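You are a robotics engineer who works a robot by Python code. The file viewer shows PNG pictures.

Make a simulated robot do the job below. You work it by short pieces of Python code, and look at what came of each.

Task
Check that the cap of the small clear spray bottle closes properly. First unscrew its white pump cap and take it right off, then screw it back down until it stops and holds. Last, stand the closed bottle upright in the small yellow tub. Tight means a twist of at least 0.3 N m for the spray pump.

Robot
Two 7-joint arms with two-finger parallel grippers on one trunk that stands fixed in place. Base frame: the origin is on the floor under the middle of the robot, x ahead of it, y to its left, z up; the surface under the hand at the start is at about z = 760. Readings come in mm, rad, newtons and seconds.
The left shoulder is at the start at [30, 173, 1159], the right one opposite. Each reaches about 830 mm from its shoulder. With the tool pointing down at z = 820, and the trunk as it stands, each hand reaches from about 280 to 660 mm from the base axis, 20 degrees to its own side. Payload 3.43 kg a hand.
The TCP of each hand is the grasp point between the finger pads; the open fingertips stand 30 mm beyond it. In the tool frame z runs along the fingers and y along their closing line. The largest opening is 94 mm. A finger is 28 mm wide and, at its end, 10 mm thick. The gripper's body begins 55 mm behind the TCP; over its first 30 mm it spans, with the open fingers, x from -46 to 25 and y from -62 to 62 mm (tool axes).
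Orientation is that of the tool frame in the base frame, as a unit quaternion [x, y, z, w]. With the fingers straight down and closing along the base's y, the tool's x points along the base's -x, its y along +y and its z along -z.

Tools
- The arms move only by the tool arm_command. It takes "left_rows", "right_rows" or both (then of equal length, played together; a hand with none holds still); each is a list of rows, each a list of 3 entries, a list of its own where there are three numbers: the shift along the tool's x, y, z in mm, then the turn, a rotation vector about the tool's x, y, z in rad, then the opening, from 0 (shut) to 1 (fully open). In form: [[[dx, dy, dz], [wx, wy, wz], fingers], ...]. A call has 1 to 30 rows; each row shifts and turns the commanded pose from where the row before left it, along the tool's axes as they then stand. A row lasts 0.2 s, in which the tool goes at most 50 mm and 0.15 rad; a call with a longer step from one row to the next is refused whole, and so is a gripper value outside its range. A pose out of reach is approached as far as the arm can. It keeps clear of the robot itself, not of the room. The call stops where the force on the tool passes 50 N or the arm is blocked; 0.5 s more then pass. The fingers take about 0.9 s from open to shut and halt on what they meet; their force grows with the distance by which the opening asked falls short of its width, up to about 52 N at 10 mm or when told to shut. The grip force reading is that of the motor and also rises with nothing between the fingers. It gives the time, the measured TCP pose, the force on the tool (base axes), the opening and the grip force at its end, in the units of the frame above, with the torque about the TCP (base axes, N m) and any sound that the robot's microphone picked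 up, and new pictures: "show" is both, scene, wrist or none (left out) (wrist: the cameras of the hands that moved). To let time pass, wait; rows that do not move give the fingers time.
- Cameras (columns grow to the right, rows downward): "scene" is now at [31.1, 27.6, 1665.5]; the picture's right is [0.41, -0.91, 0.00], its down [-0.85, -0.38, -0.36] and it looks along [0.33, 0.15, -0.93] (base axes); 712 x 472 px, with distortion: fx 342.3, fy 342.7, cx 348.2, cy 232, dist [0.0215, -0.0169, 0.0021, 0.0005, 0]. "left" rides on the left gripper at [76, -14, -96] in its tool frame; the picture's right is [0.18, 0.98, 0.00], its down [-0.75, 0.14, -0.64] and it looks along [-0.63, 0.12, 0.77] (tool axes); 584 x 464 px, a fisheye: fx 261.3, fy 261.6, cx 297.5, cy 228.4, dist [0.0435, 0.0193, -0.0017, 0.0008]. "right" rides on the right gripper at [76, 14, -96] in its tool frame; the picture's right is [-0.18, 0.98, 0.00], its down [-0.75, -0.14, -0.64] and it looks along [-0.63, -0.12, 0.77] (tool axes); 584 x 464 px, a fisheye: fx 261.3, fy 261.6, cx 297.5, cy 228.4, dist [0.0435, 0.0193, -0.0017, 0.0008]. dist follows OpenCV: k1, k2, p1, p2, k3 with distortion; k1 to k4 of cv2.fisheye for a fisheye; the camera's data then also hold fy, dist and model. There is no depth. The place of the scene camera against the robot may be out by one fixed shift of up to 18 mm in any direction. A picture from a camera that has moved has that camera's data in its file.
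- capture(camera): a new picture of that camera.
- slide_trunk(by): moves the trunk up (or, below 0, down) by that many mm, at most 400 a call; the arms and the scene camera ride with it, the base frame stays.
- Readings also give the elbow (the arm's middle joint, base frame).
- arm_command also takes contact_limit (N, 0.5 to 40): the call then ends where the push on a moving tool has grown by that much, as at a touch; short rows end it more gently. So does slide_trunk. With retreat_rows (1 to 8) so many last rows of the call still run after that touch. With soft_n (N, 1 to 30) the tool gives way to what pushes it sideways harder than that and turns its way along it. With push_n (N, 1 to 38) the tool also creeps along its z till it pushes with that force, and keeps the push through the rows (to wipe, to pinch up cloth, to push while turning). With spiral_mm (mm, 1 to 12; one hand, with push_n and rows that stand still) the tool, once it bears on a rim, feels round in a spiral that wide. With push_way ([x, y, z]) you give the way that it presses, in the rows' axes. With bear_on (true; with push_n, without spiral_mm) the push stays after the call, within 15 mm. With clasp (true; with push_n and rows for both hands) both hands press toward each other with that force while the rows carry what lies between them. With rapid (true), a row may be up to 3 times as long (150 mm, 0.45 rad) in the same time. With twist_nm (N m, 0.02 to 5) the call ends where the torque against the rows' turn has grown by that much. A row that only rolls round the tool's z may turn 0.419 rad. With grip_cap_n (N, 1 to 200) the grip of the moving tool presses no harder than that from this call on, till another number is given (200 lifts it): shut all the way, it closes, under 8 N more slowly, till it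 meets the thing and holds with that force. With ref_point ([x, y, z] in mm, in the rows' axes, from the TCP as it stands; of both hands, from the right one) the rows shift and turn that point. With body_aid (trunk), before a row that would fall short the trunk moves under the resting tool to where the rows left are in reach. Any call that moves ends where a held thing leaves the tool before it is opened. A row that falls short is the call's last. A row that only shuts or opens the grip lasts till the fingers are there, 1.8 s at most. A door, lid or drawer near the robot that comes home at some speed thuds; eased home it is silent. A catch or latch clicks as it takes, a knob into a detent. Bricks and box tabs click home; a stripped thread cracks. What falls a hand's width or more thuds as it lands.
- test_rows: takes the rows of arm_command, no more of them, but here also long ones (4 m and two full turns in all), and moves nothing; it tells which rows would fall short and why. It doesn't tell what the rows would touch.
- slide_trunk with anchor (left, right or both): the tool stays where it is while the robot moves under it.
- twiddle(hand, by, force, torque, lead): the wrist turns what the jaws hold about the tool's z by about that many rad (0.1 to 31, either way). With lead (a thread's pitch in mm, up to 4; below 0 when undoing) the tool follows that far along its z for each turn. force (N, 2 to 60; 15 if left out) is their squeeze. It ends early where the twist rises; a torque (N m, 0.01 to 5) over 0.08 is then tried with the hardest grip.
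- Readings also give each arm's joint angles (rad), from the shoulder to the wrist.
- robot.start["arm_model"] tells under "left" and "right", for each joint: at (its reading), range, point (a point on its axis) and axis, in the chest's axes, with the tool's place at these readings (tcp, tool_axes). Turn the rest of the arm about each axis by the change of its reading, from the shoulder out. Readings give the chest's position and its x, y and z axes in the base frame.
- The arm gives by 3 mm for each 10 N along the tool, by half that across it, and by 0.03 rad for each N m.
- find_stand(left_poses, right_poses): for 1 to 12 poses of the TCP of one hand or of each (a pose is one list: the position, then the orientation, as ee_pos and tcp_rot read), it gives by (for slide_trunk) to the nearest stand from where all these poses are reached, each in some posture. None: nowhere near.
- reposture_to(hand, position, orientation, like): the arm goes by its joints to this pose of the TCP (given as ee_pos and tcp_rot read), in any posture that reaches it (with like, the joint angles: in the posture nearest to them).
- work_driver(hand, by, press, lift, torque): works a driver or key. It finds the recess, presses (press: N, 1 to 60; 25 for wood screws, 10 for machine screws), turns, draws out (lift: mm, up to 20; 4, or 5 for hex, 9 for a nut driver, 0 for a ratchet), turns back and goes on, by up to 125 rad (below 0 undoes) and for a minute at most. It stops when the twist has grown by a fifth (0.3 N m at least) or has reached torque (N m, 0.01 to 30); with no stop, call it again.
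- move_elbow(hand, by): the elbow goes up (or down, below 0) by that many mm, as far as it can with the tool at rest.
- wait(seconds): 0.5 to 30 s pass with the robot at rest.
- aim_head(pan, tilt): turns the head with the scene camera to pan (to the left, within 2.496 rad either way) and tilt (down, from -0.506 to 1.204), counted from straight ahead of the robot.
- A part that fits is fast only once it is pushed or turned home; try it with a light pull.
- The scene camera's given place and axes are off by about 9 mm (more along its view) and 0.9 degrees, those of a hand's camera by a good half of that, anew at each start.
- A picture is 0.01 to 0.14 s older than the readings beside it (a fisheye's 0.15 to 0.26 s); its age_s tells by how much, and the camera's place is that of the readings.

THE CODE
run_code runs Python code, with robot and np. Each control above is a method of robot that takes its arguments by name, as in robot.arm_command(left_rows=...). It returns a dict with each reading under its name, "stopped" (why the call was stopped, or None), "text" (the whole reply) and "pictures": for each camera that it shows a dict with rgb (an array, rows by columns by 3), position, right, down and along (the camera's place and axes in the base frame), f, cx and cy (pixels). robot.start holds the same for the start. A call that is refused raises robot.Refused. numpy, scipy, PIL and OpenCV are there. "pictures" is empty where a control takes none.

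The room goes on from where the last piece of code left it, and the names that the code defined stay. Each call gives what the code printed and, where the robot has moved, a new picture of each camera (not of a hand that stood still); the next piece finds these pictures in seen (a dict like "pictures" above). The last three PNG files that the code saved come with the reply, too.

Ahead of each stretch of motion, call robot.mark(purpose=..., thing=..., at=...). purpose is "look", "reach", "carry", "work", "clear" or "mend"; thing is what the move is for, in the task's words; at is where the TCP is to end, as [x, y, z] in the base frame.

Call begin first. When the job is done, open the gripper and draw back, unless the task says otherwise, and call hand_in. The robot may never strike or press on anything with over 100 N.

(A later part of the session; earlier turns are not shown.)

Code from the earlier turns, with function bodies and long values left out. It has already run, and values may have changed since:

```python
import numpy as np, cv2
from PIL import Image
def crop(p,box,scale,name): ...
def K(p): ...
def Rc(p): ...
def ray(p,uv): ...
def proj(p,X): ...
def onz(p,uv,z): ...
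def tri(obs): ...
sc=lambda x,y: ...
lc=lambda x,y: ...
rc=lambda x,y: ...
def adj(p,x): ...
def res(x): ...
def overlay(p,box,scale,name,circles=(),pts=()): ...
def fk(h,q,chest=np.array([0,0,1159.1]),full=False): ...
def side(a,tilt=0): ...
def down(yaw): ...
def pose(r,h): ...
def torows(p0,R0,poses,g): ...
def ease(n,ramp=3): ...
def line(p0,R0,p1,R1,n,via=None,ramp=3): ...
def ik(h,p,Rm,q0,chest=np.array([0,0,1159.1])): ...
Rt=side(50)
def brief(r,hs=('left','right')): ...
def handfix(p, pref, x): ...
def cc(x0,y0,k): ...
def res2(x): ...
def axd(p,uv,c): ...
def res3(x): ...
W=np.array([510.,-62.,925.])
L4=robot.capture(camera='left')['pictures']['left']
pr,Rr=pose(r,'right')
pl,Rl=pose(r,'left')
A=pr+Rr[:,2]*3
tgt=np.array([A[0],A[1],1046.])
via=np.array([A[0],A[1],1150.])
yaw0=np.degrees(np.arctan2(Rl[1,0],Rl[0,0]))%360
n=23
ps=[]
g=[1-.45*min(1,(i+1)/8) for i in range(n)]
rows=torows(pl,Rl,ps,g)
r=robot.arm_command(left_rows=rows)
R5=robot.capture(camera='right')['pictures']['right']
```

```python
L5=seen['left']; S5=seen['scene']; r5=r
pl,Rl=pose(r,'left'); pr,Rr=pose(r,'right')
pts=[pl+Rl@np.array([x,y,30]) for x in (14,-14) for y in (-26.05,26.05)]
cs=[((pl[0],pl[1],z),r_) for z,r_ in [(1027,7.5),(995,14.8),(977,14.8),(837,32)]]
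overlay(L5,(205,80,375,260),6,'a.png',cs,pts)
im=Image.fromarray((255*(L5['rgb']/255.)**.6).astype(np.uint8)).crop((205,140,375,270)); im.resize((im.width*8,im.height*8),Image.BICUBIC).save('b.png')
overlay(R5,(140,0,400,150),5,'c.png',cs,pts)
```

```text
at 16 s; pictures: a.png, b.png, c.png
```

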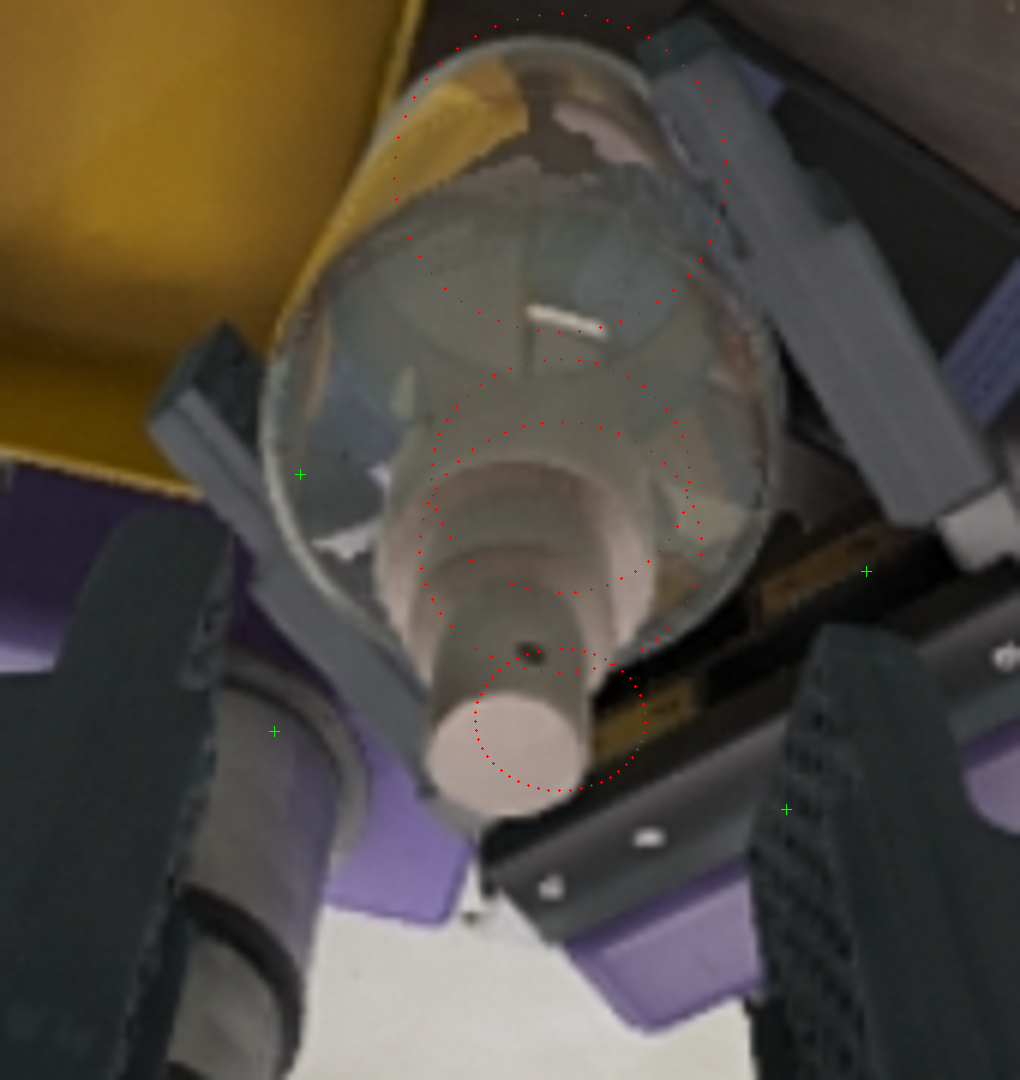

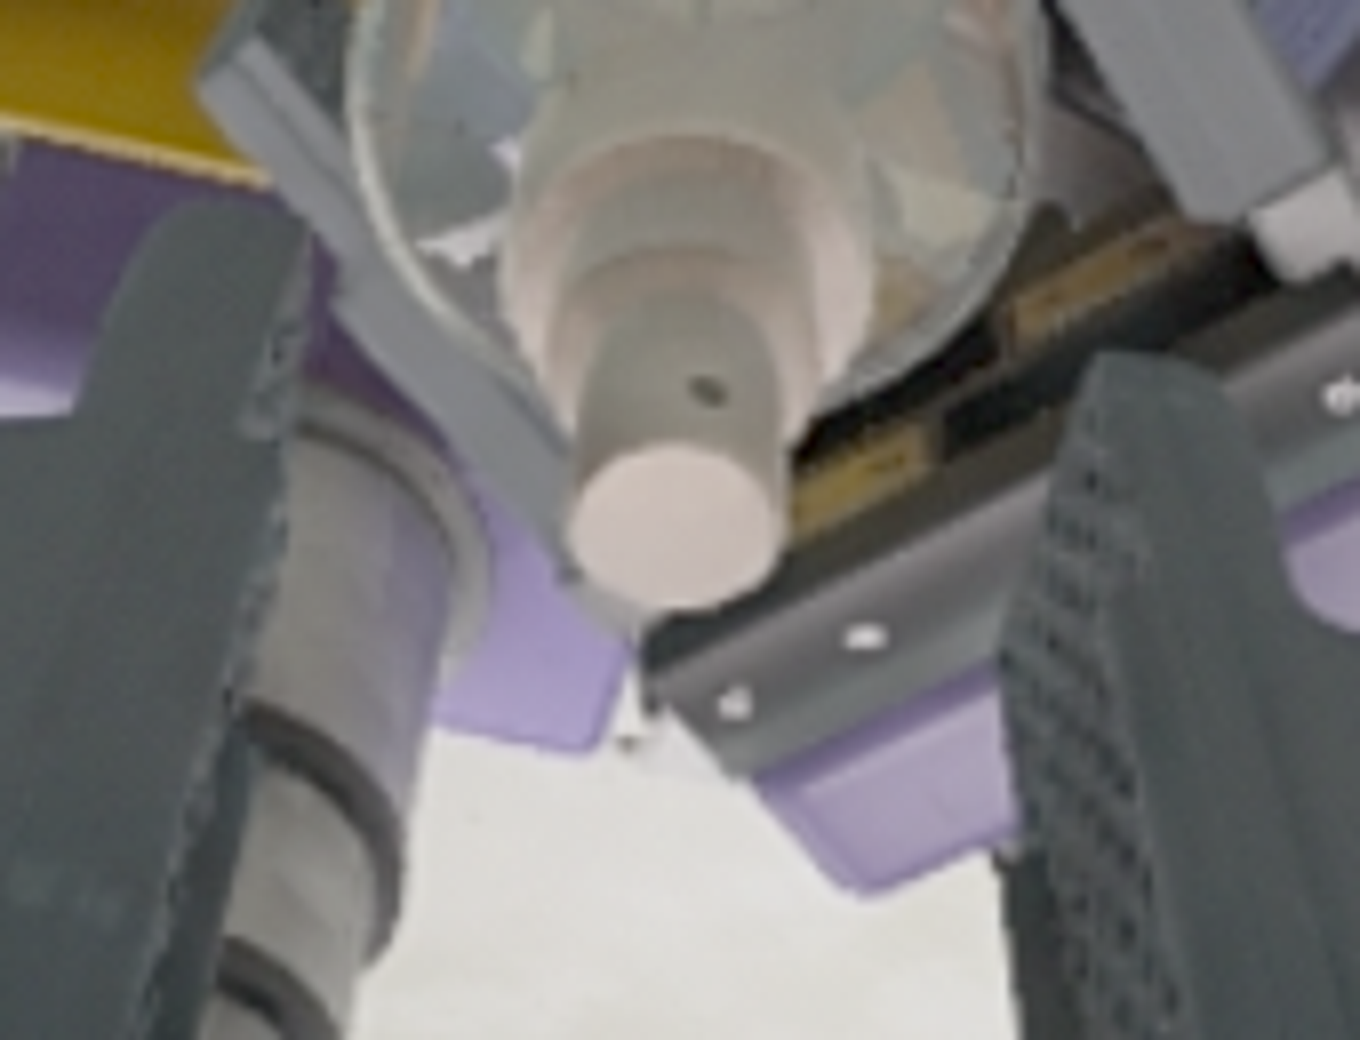

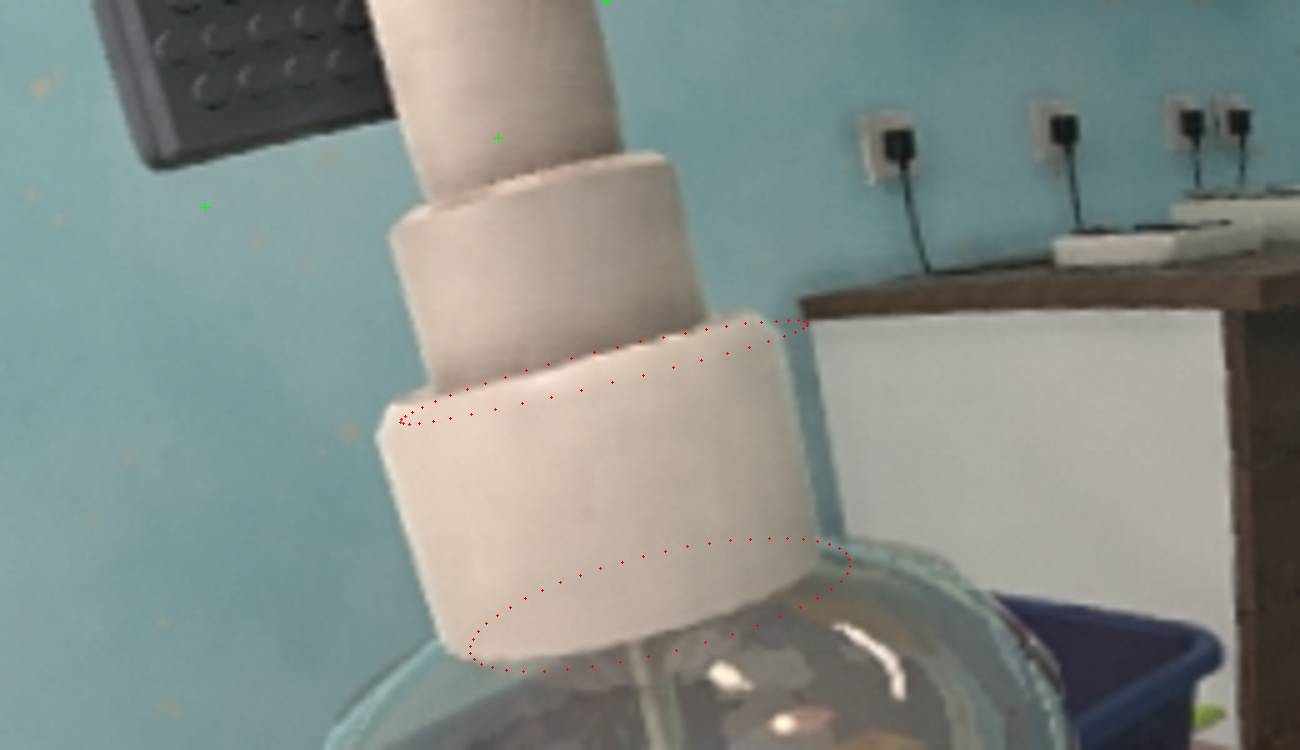

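```python
Z=[0,0,0]
rows=[[[0,0,d],Z,.55] for d in (4,5,5,5,5,5,4,3)]
r=robot.arm_command(left_rows=rows,contact_limit=4); brief(r)
R6=robot.capture(camera='right')['pictures']['right']; crop(R6,(100,0,430,200),4,'a.png')
if r['stopped'] is None:
    r=robot.arm_command(left_rows=[[Z,Z,0]]); brief(r)
    R7=robot.capture(camera='right')['pictures']['right']; crop(R7,(100,0,430,200),4,'b.png')
```

```text
t 18.0 stopped None
left [510.0, -59.5, 1010.5] [0.999, 0.044, 0.0, 0.0] F [0.9, -0.3, -0.4] M [-0.02, 0.02, 0.0] w 52.1 0.1 q [-0.159, 1.072, 0.534, 1.302, -0.848, 1.197, -2.11]
right [508.3, -62.5, 925.7] [0.641, 0.298, 0.642, -0.297] F [-0.6, 0.8, -2.6] M [0.01, 0.01, 0.0] w 71.1 30.9 q [0.946, 1.391, 0.686, 1.897, 1.59, 0.632, -0.323]
t 18.9 stopped None
left [510.2, -60.0, 1010.4] [0.999, 0.044, 0.0, 0.0] F [0.1, 0.4, 0.0] M [-0.02, 0.01, -0.02] w 29.6 51.5 q [-0.159, 1.073, 0.534, 1.299, -0.846, 1.199, -2.11]
right [508.3, -62.5, 925.7] [0.641, 0.298, 0.642, -0.297] F [0.1, 0.9, -3.1] M [-0.05, 0.03, 0.0] w 71.1 30.7 q [0.946, 1.391, 0.686, 1.897, 1.59, 0.632, -0.323]
at 19 s; pictures: scene, right, left, a.png, b.png
```

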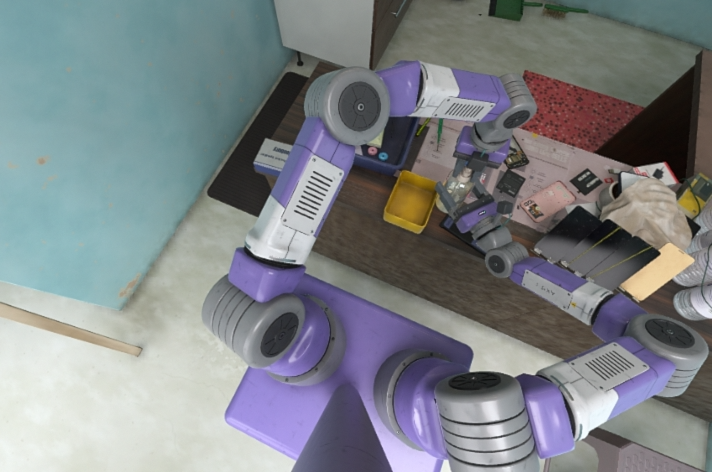

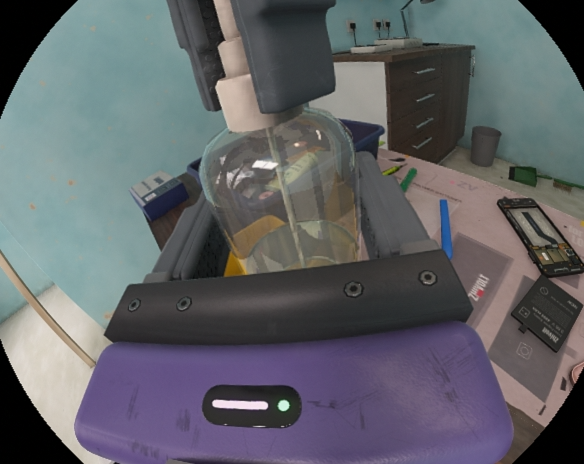

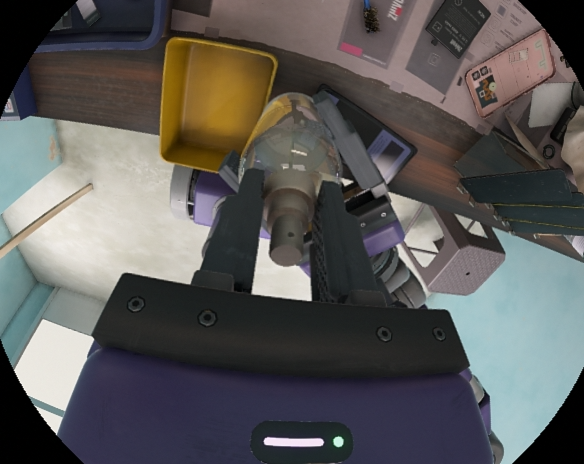

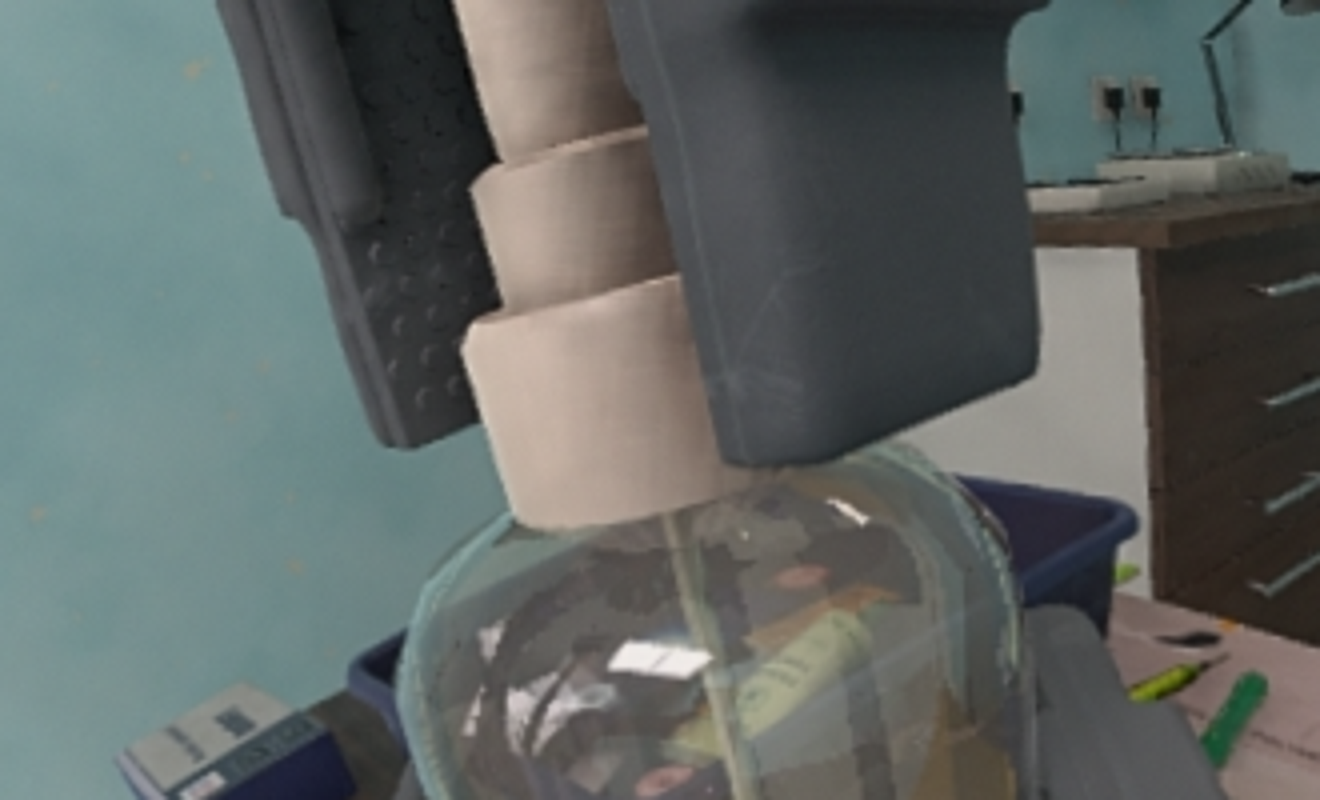

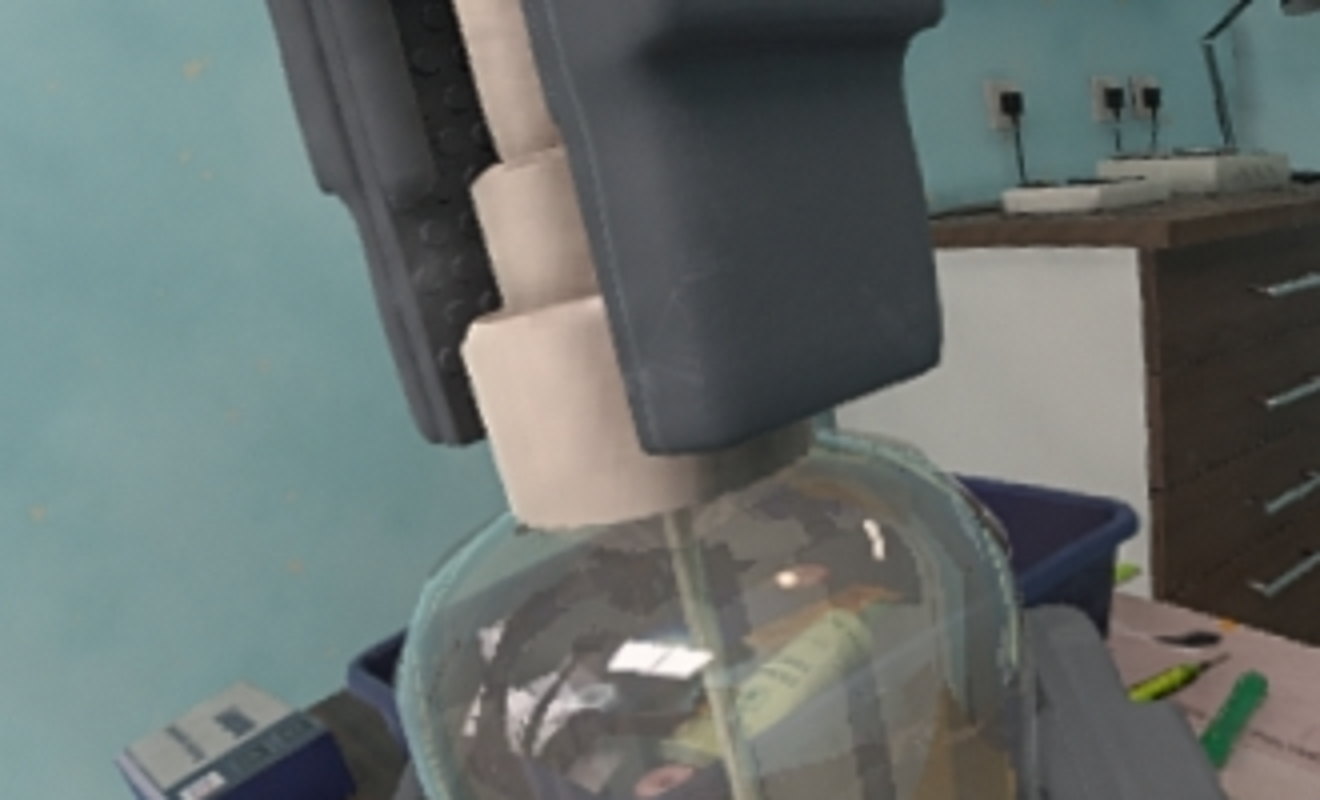

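```python
r_grip=r; L7=seen['left']
def yawof(r):
    Rm=pose(r,'left')[1]; return np.degrees(np.arctan2(Rm[1,0],Rm[0,0]))
def extra_lines(r):
    print([l for l in r['text'].split('\n') if not l.startswith(('left_','right_','chest','head','trunk','clock'))])
robot.mark(purpose='work',thing='white pump cap',at=[510.2,-60.0,1013.])
lead=3/(2*np.pi)
rows=[[[0,0,-a*lead],[0,0,-a],0] for a in (.05,.1,.145,.145,.145,.145,.145,.145,.145,.145,.145,.115)]
r=robot.arm_command(left_rows=rows,twist_nm=1.5); brief(r); extra_lines(r); print(yawof(r))
R8=robot.capture(camera='right')['pictures']['right']; crop(R8,(130,0,430,280),4,'a.png')
```

```text
t 21.7 stopped None
left [510.8, -61.2, 1009.8] [0.674, 0.739, 0.0, -0.002] F [-1.6, 2.3, 0.5] M [0.03, 0.05, -0.04] w 29.6 51.8 q [-0.316, 1.019, 0.253, 1.295, -0.599, 1.103, -0.663]
right [507.4, -62.7, 924.9] [0.642, 0.293, 0.642, -0.298] F [1.8, -1.8, -2.0] M [0.16, 0.12, 0.03] w 71.0 29.8 q [0.949, 1.398, 0.686, 1.897, 1.599, 0.634, -0.328]
["left joints allow a turn about the tool's z of: [2.618, -4.538]"]
95.2674321959804
at 22 s; pictures: scene, right, left, a.png
```

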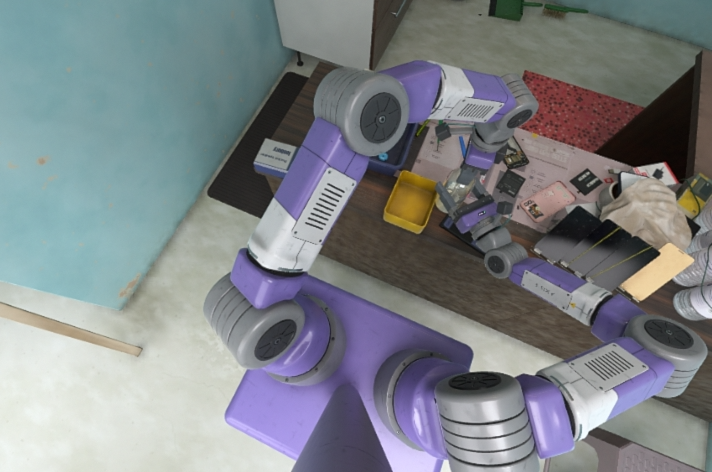

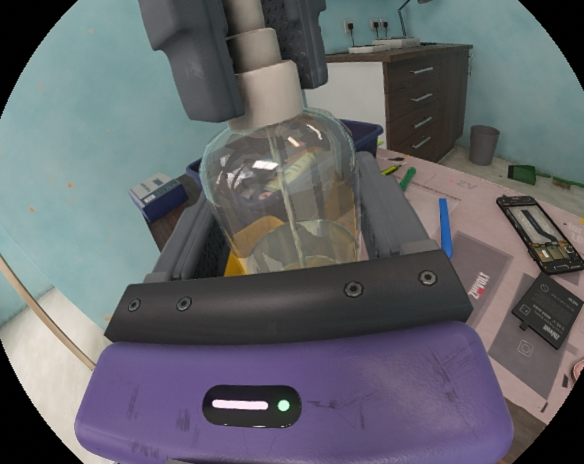

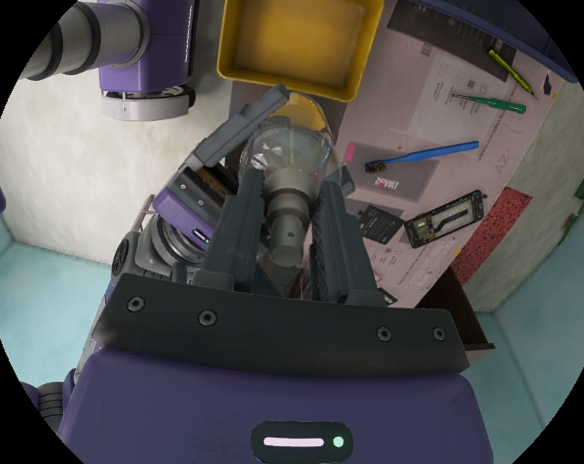

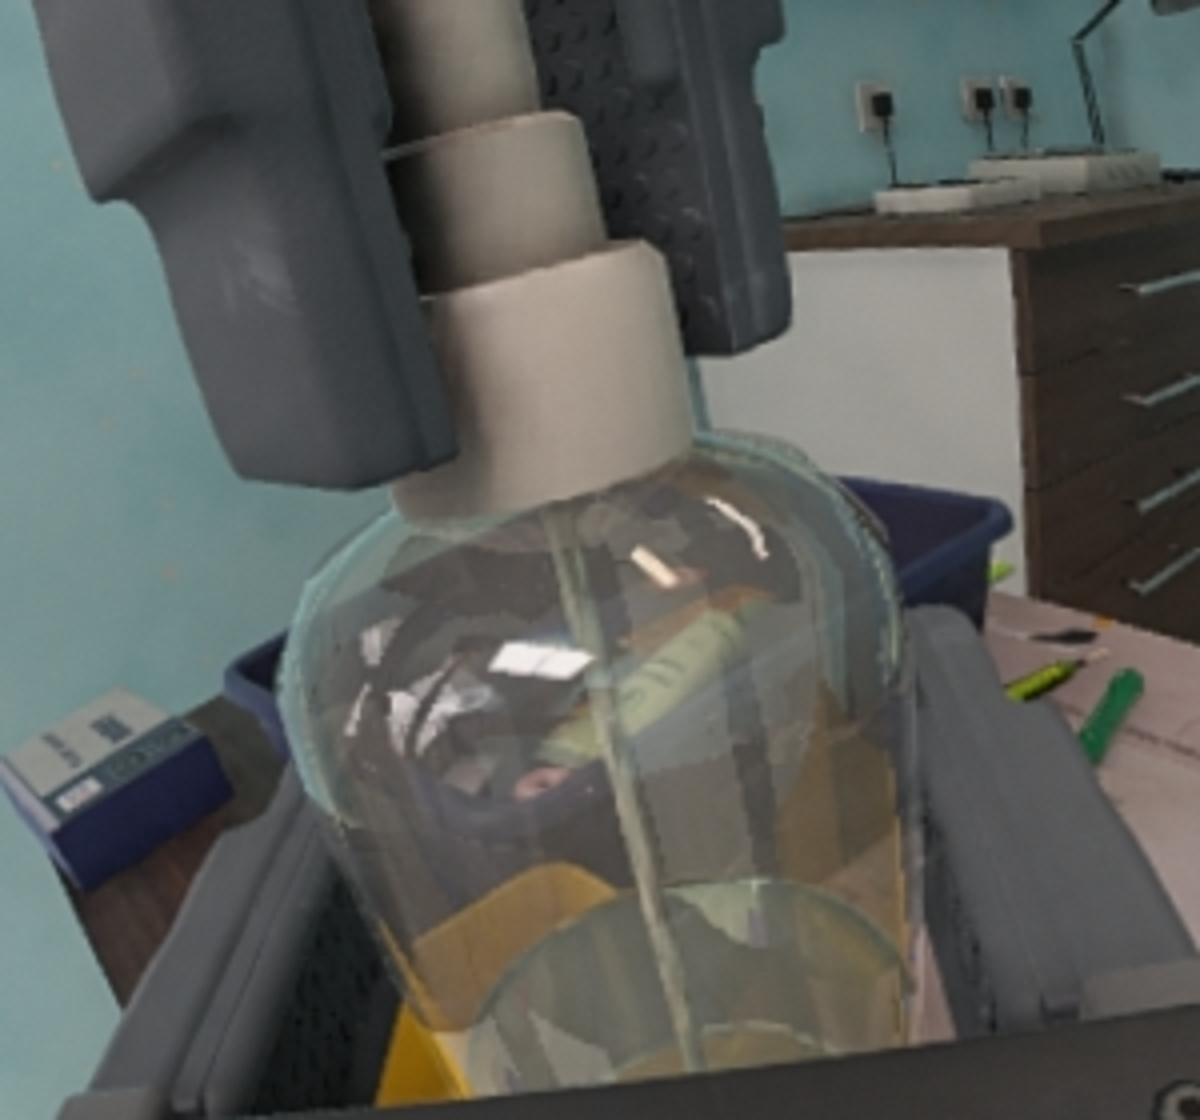

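```python
def turn_rows(ang,dz,n=None,g=0):
    n=n or int(np.ceil(abs(ang)/.146+1.6)); u=np.diff(np.r_[0,ease(n,2.5)])
    return [[[0,0,float(dz*k)],[0,0,float(ang*k)],g] for k in u]
r=robot.arm_command(left_rows=turn_rows(-np.pi,-(1.7+1.3)),twist_nm=.8); brief(r); extra_lines(r); print(yawof(r))
R9=robot.capture(camera='right')['pictures']['right']; crop(R9,(130,0,430,280),4,'a.png')
```

```text
t 26.7 stopped None
left [509.3, -60.6, 1012.1] [0.737, -0.675, 0.003, -0.002] F [-0.7, -1.1, -0.2] M [-0.12, -0.07, -0.03] w 29.6 52.5 q [-0.714, 1.038, -0.435, 1.309, 0.068, 0.991, 2.066]
right [507.3, -61.5, 925.9] [0.643, 0.3, 0.639, -0.298] F [0.5, 1.6, -2.2] M [-0.03, 0.12, 0.02] w 71.0 29.9 q [0.942, 1.388, 0.686, 1.899, 1.592, 0.627, -0.321]
["left joints allow a turn about the tool's z of: [5.76, -1.396]"]
-84.97193534327639
at 27 s; pictures: scene, right, left, a.png
```

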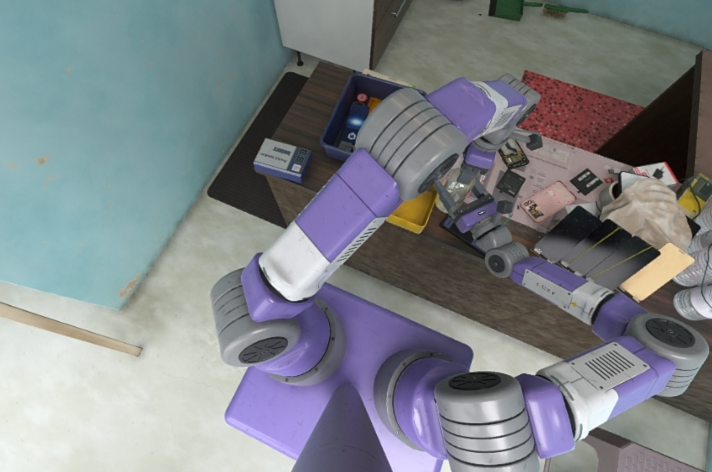

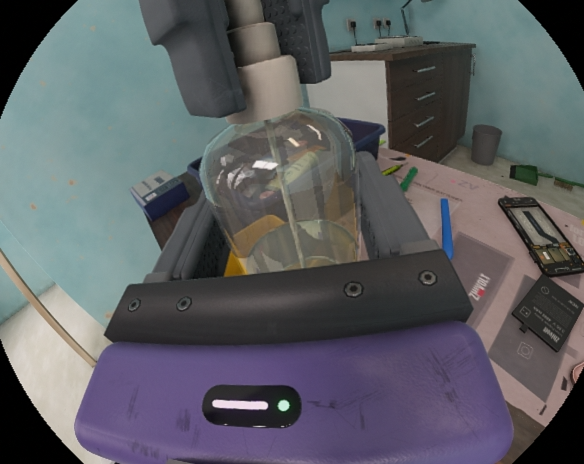

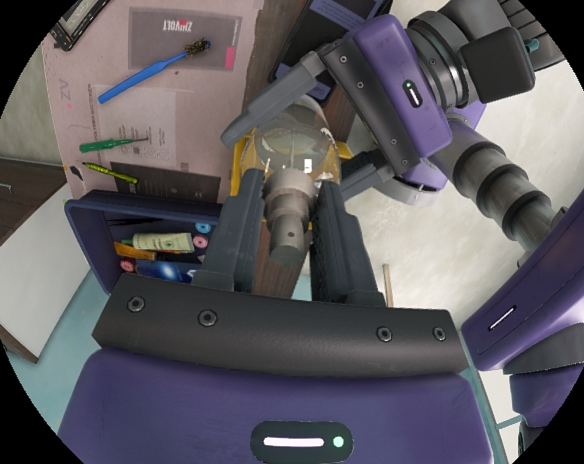

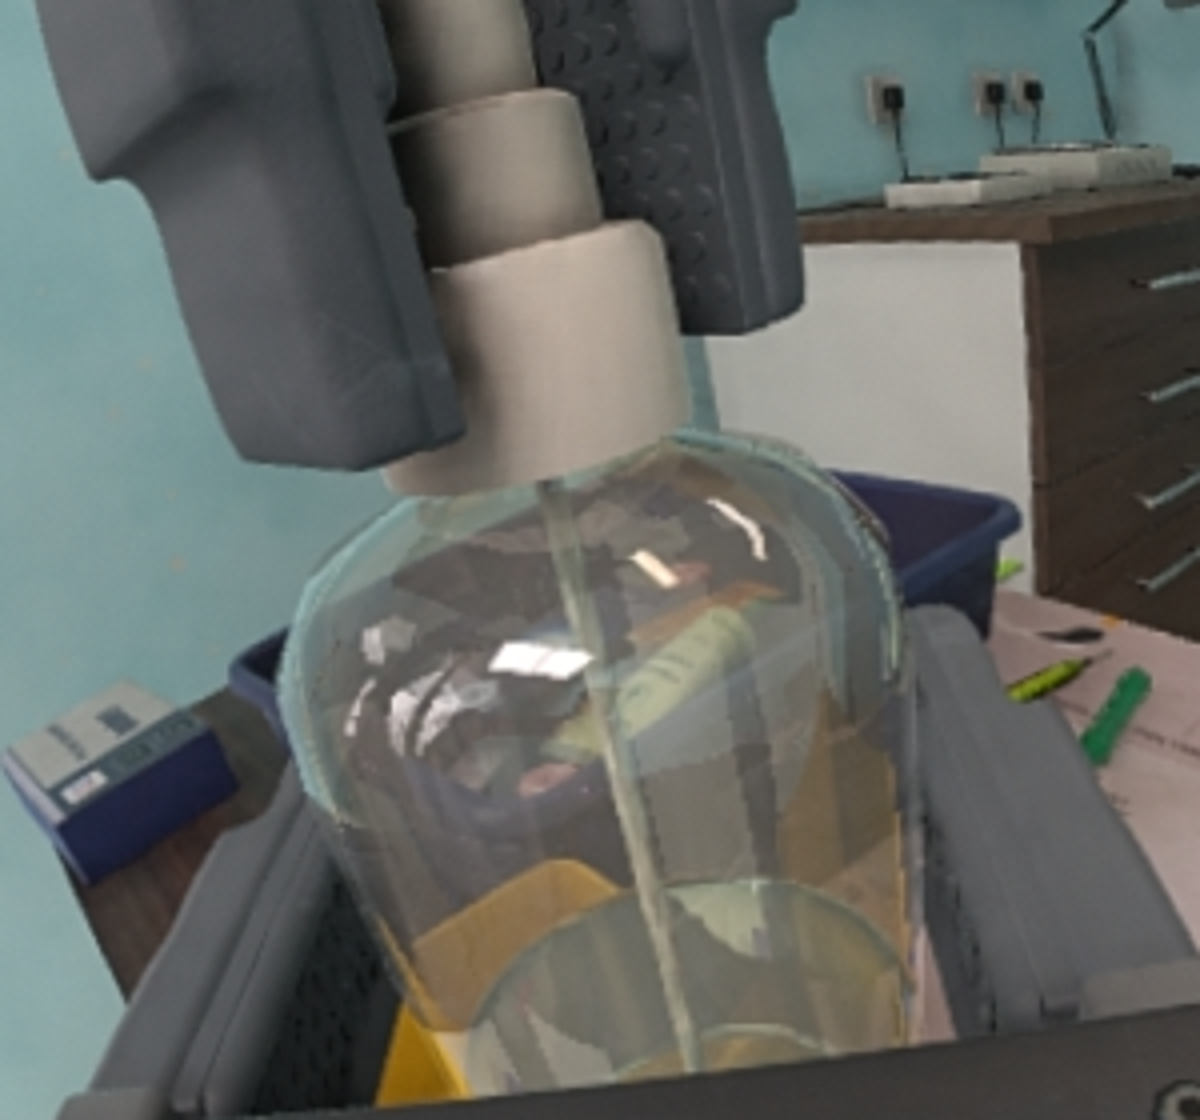

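```python
rows=turn_rows(-1.1,-(0.65+2.2)); print(robot.test_rows(left_rows=rows)['text'])
r=robot.arm_command(left_rows=rows,twist_nm=.8); brief(r); extra_lines(r); print(yawof(r),r['left_elbow'])
R10=robot.capture(camera='right')['pictures']['right']; crop(R10,(130,0,430,280),4,'a.png')
```

```text
every row is in reach
t 28.9 stopped None
left [510.4, -60.6, 1013.5] [0.982, -0.191, 0.002, -0.002] F [0.6, 0.5, -4.5] M [0.06, -0.04, -0.01] w 29.6 52.5 q [-0.885, 1.145, -0.773, 1.3, 0.431, 1.052, 2.946]
right [507.9, -62.3, 926.7] [0.64, 0.301, 0.642, -0.298] F [-0.4, -0.2, 2.1] M [0.0, -0.05, 0.05] w 71.0 29.4 q [0.944, 1.389, 0.686, 1.899, 1.588, 0.632, -0.321]
["left joints allow a turn about the tool's z of: [6.283, -0.349]"]
-22.013752954130315 [240.5, 5.4, 1336.9]
at 29 s; pictures: scene, right, left, a.png
```

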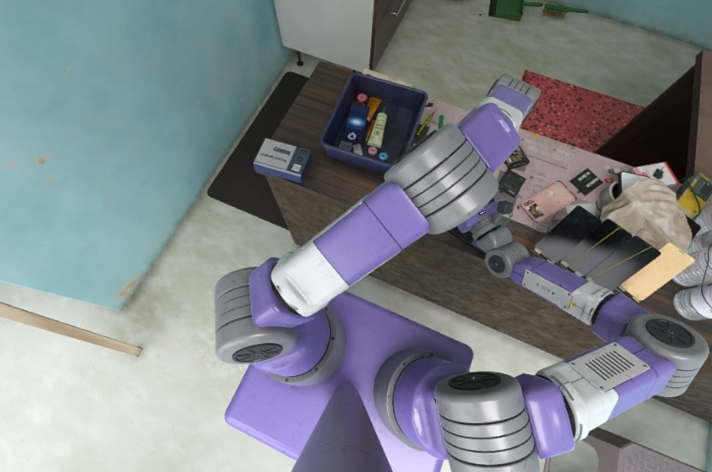

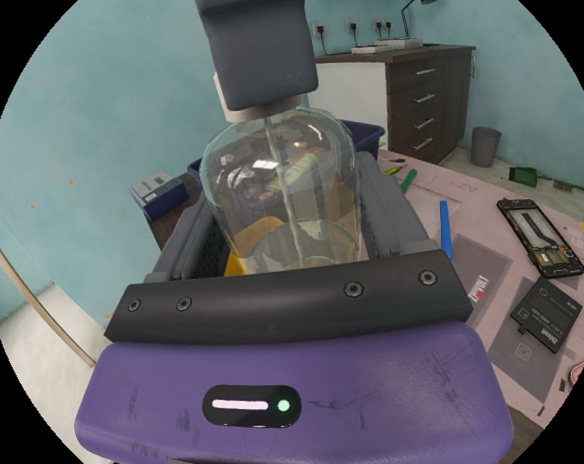

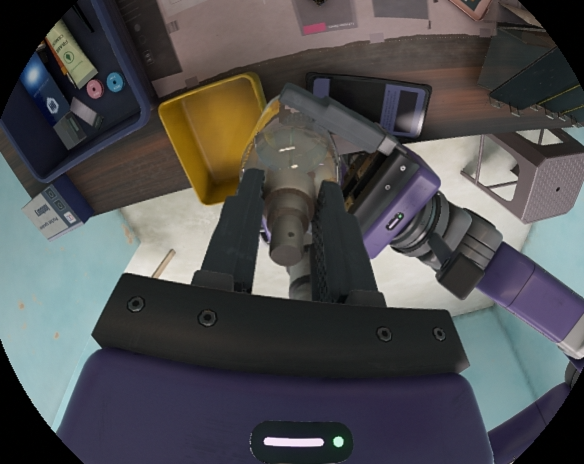

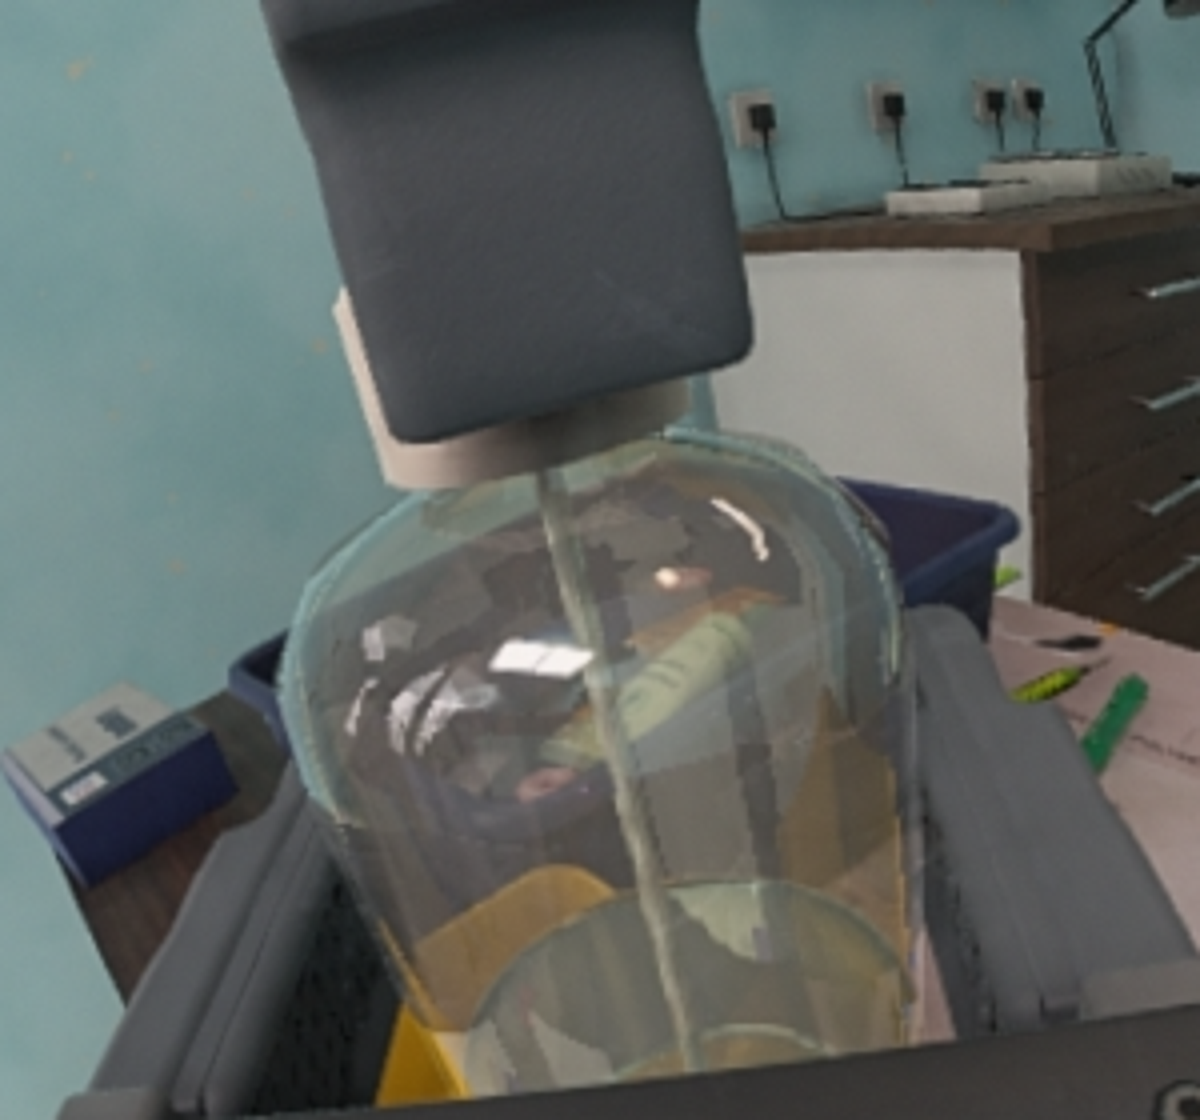

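```python
def roll_rows(ang,g,step=.41):
    n=int(np.ceil(abs(ang)/step+1.2)); u=np.diff(np.r_[0,ease(n,1.7)])
    return [[Z,[0,0,float(ang*k)],g] for k in u]
rows=[[[0,0,2.3],Z,0],[Z,Z,.48]]+roll_rows(5.2,.48)
print(max(abs(w[1][2]) for w in rows),robot.test_rows(left_rows=rows)['text'])
r=robot.arm_command(left_rows=rows); brief(r); extra_lines(r); print(yawof(r),r['left_elbow'])
R11=robot.capture(camera='right')['pictures']['right']; crop(R11,(130,0,430,280),4,'a.png')
```

```text
0.40550458715596377 every row is in reach
t 33.0 stopped None
left [509.8, -61.3, 1013.6] [0.94, 0.34, 0.0, -0.001] F [-0.4, 0.1, -0.1] M [-0.01, -0.06, 0.02] w 44.7 0.0 q [-0.267, 1.025, 0.342, 1.3, -0.675, 1.129, -1.587]
right [508.5, -62.8, 925.3] [0.641, 0.299, 0.641, -0.297] F [-0.9, 0.1, -2.2] M [0.02, 0.02, 0.0] w 71.0 29.3 q [0.944, 1.391, 0.684, 1.897, 1.588, 0.632, -0.321]
["left joints allow a turn about the tool's z of: [1.571, -5.585]"]
39.7702935456089 [304.7, 135.1, 1320.3]
at 33 s; pictures: scene, right, left, a.png
```

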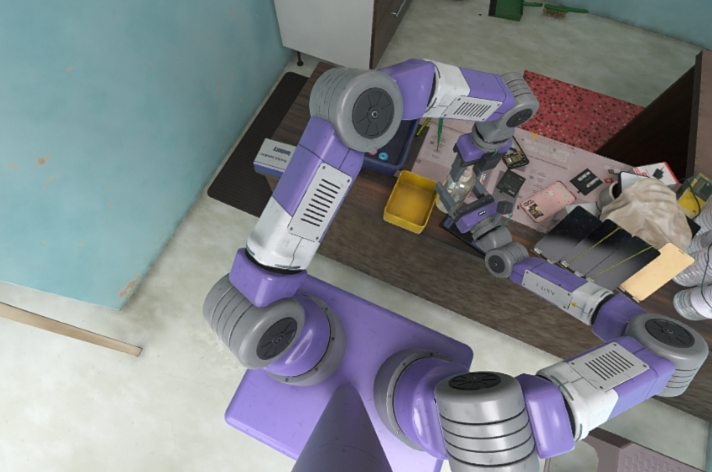

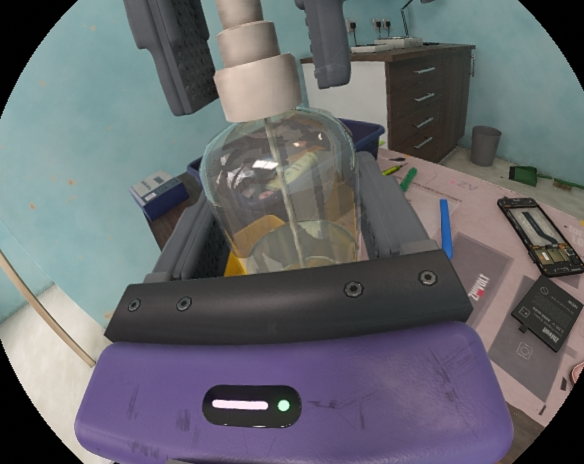

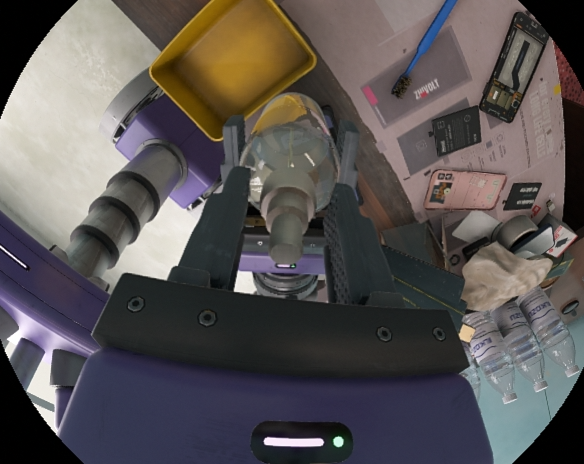

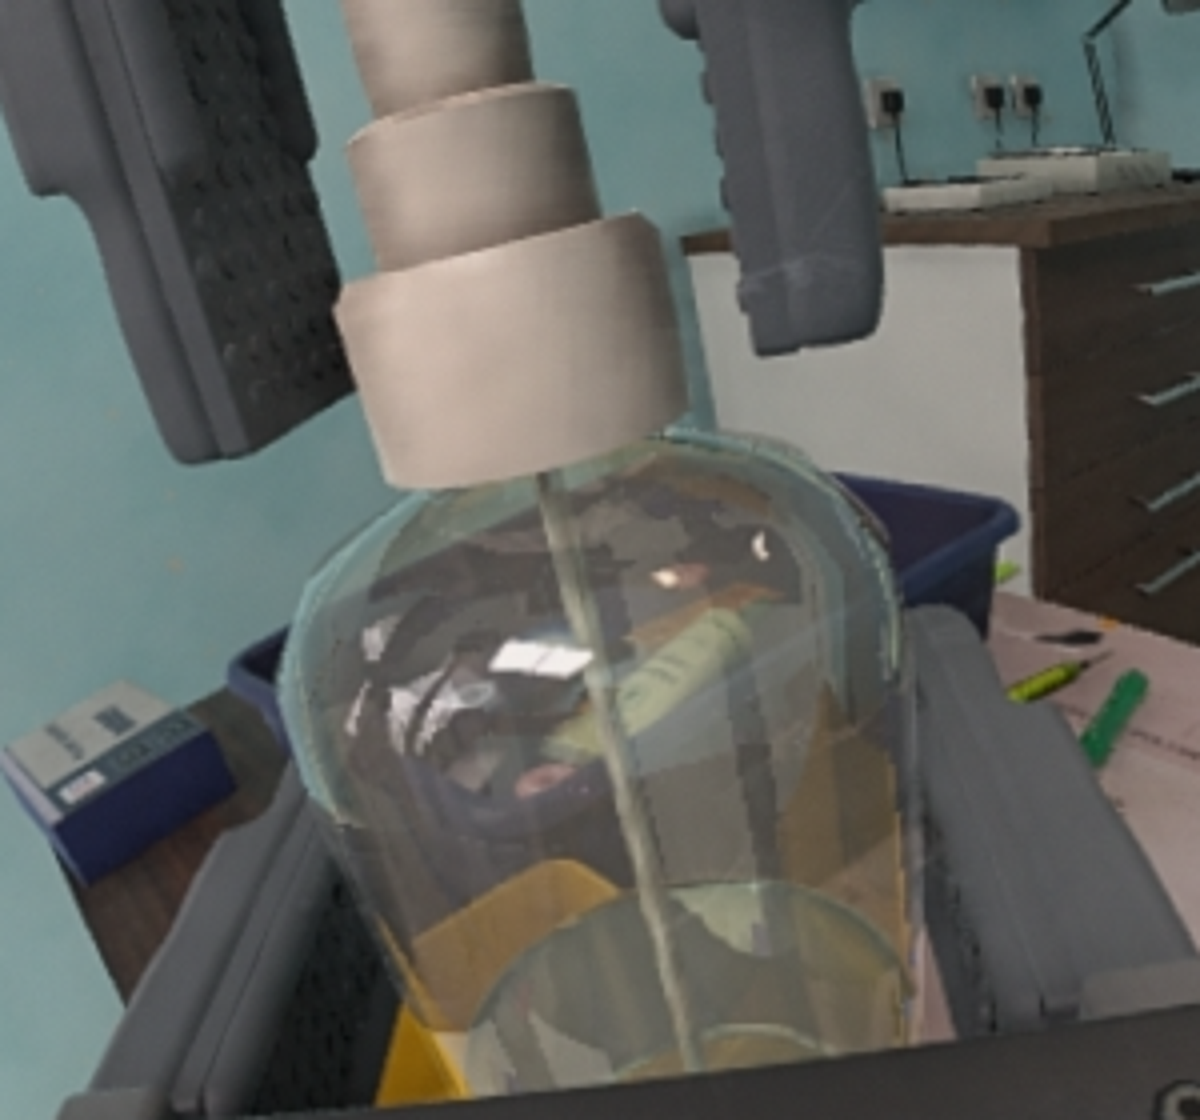

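```python
rows=[[Z,Z,0]]+turn_rows(-1.75,-(1.0+2.6))
r=robot.arm_command(left_rows=rows,twist_nm=.8); brief(r); extra_lines(r); print(yawof(r))
R12=robot.capture(camera='right')['pictures']['right']; crop(R12,(130,0,430,280),4,'a.png')
for k in range(2):
    pull=(-r['left_force'][2]+r['right_force'][2]+2.2)/2
    print('pull',pull)
    if pull<1.8 or r['stopped']: break
    r=robot.arm_command(left_rows=turn_rows(-1.6,-(0.92+(4.5-pull)*.4)),twist_nm=.8); brief(r); extra_lines(r); print(yawof(r))
    R12=robot.capture(camera='right')['pictures']['right']; crop(R12,(130,0,430,280),4,'bc'[k]+'.png')
```

```text
t 36.9 stopped None
left [509.3, -60.8, 1014.4] [0.339, 0.941, -0.001, 0.001] F [-0.4, 0.4, -5.4] M [-0.07, 0.09, -0.02] w 29.3 51.7 q [-0.48, 0.991, -0.026, 1.3, -0.337, 1.037, -0.028]
right [508.5, -61.6, 924.5] [0.64, 0.299, 0.642, -0.298] F [0.1, -0.5, 3.1] M [0.04, 0.01, 0.03] w 71.0 29.7 q [0.944, 1.391, 0.686, 1.897, 1.587, 0.634, -0.319]
["left joints allow a turn about the tool's z of: [3.316, -3.84]"]
140.37646445783076
pull 5.35
t 39.8 stopped None
left [510.5, -60.2, 1016.5] [-0.439, 0.899, -0.001, -0.001] F [-0.4, 0.7, -6.5] M [-0.07, -0.04, -0.04] w 29.3 52.3 q [-0.688, 1.026, -0.389, 1.299, 0.023, 1.007, 1.346]
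right [508.8, -61.8, 924.3] [0.641, 0.298, 0.641, -0.3] F [1.6, -1.1, 4.2] M [0.11, 0.12, 0.01] w 71.0 30.0 q [0.944, 1.389, 0.686, 1.897, 1.588, 0.632, -0.314]
["left joints allow a turn about the tool's z of: [4.887, -2.094]"]
-127.94567303076603
pull 6.449999999999999
t 42.6 stopped None
left [509.6, -60.6, 1018.3] [0.95, -0.311, 0.0, 0.001] F [-0.7, -0.2, -1.1] M [0.0, -0.01, 0.0] w 29.3 52.2 q [-0.869, 1.129, -0.745, 1.293, 0.401, 1.059, 2.712]
right [507.2, -62.6, 925.6] [0.641, 0.299, 0.641, -0.298] F [0.2, 0.3, -1.3] M [0.0, 0.02, 0.02] w 71.0 29.9 q [0.944, 1.391, 0.684, 1.897, 1.59, 0.632, -0.321]
["left joints allow a turn about the tool's z of: [6.283, -0.524]"]
-36.25359112631844
at 43 s; pictures: scene, left, a.png, b.png, c.png
```

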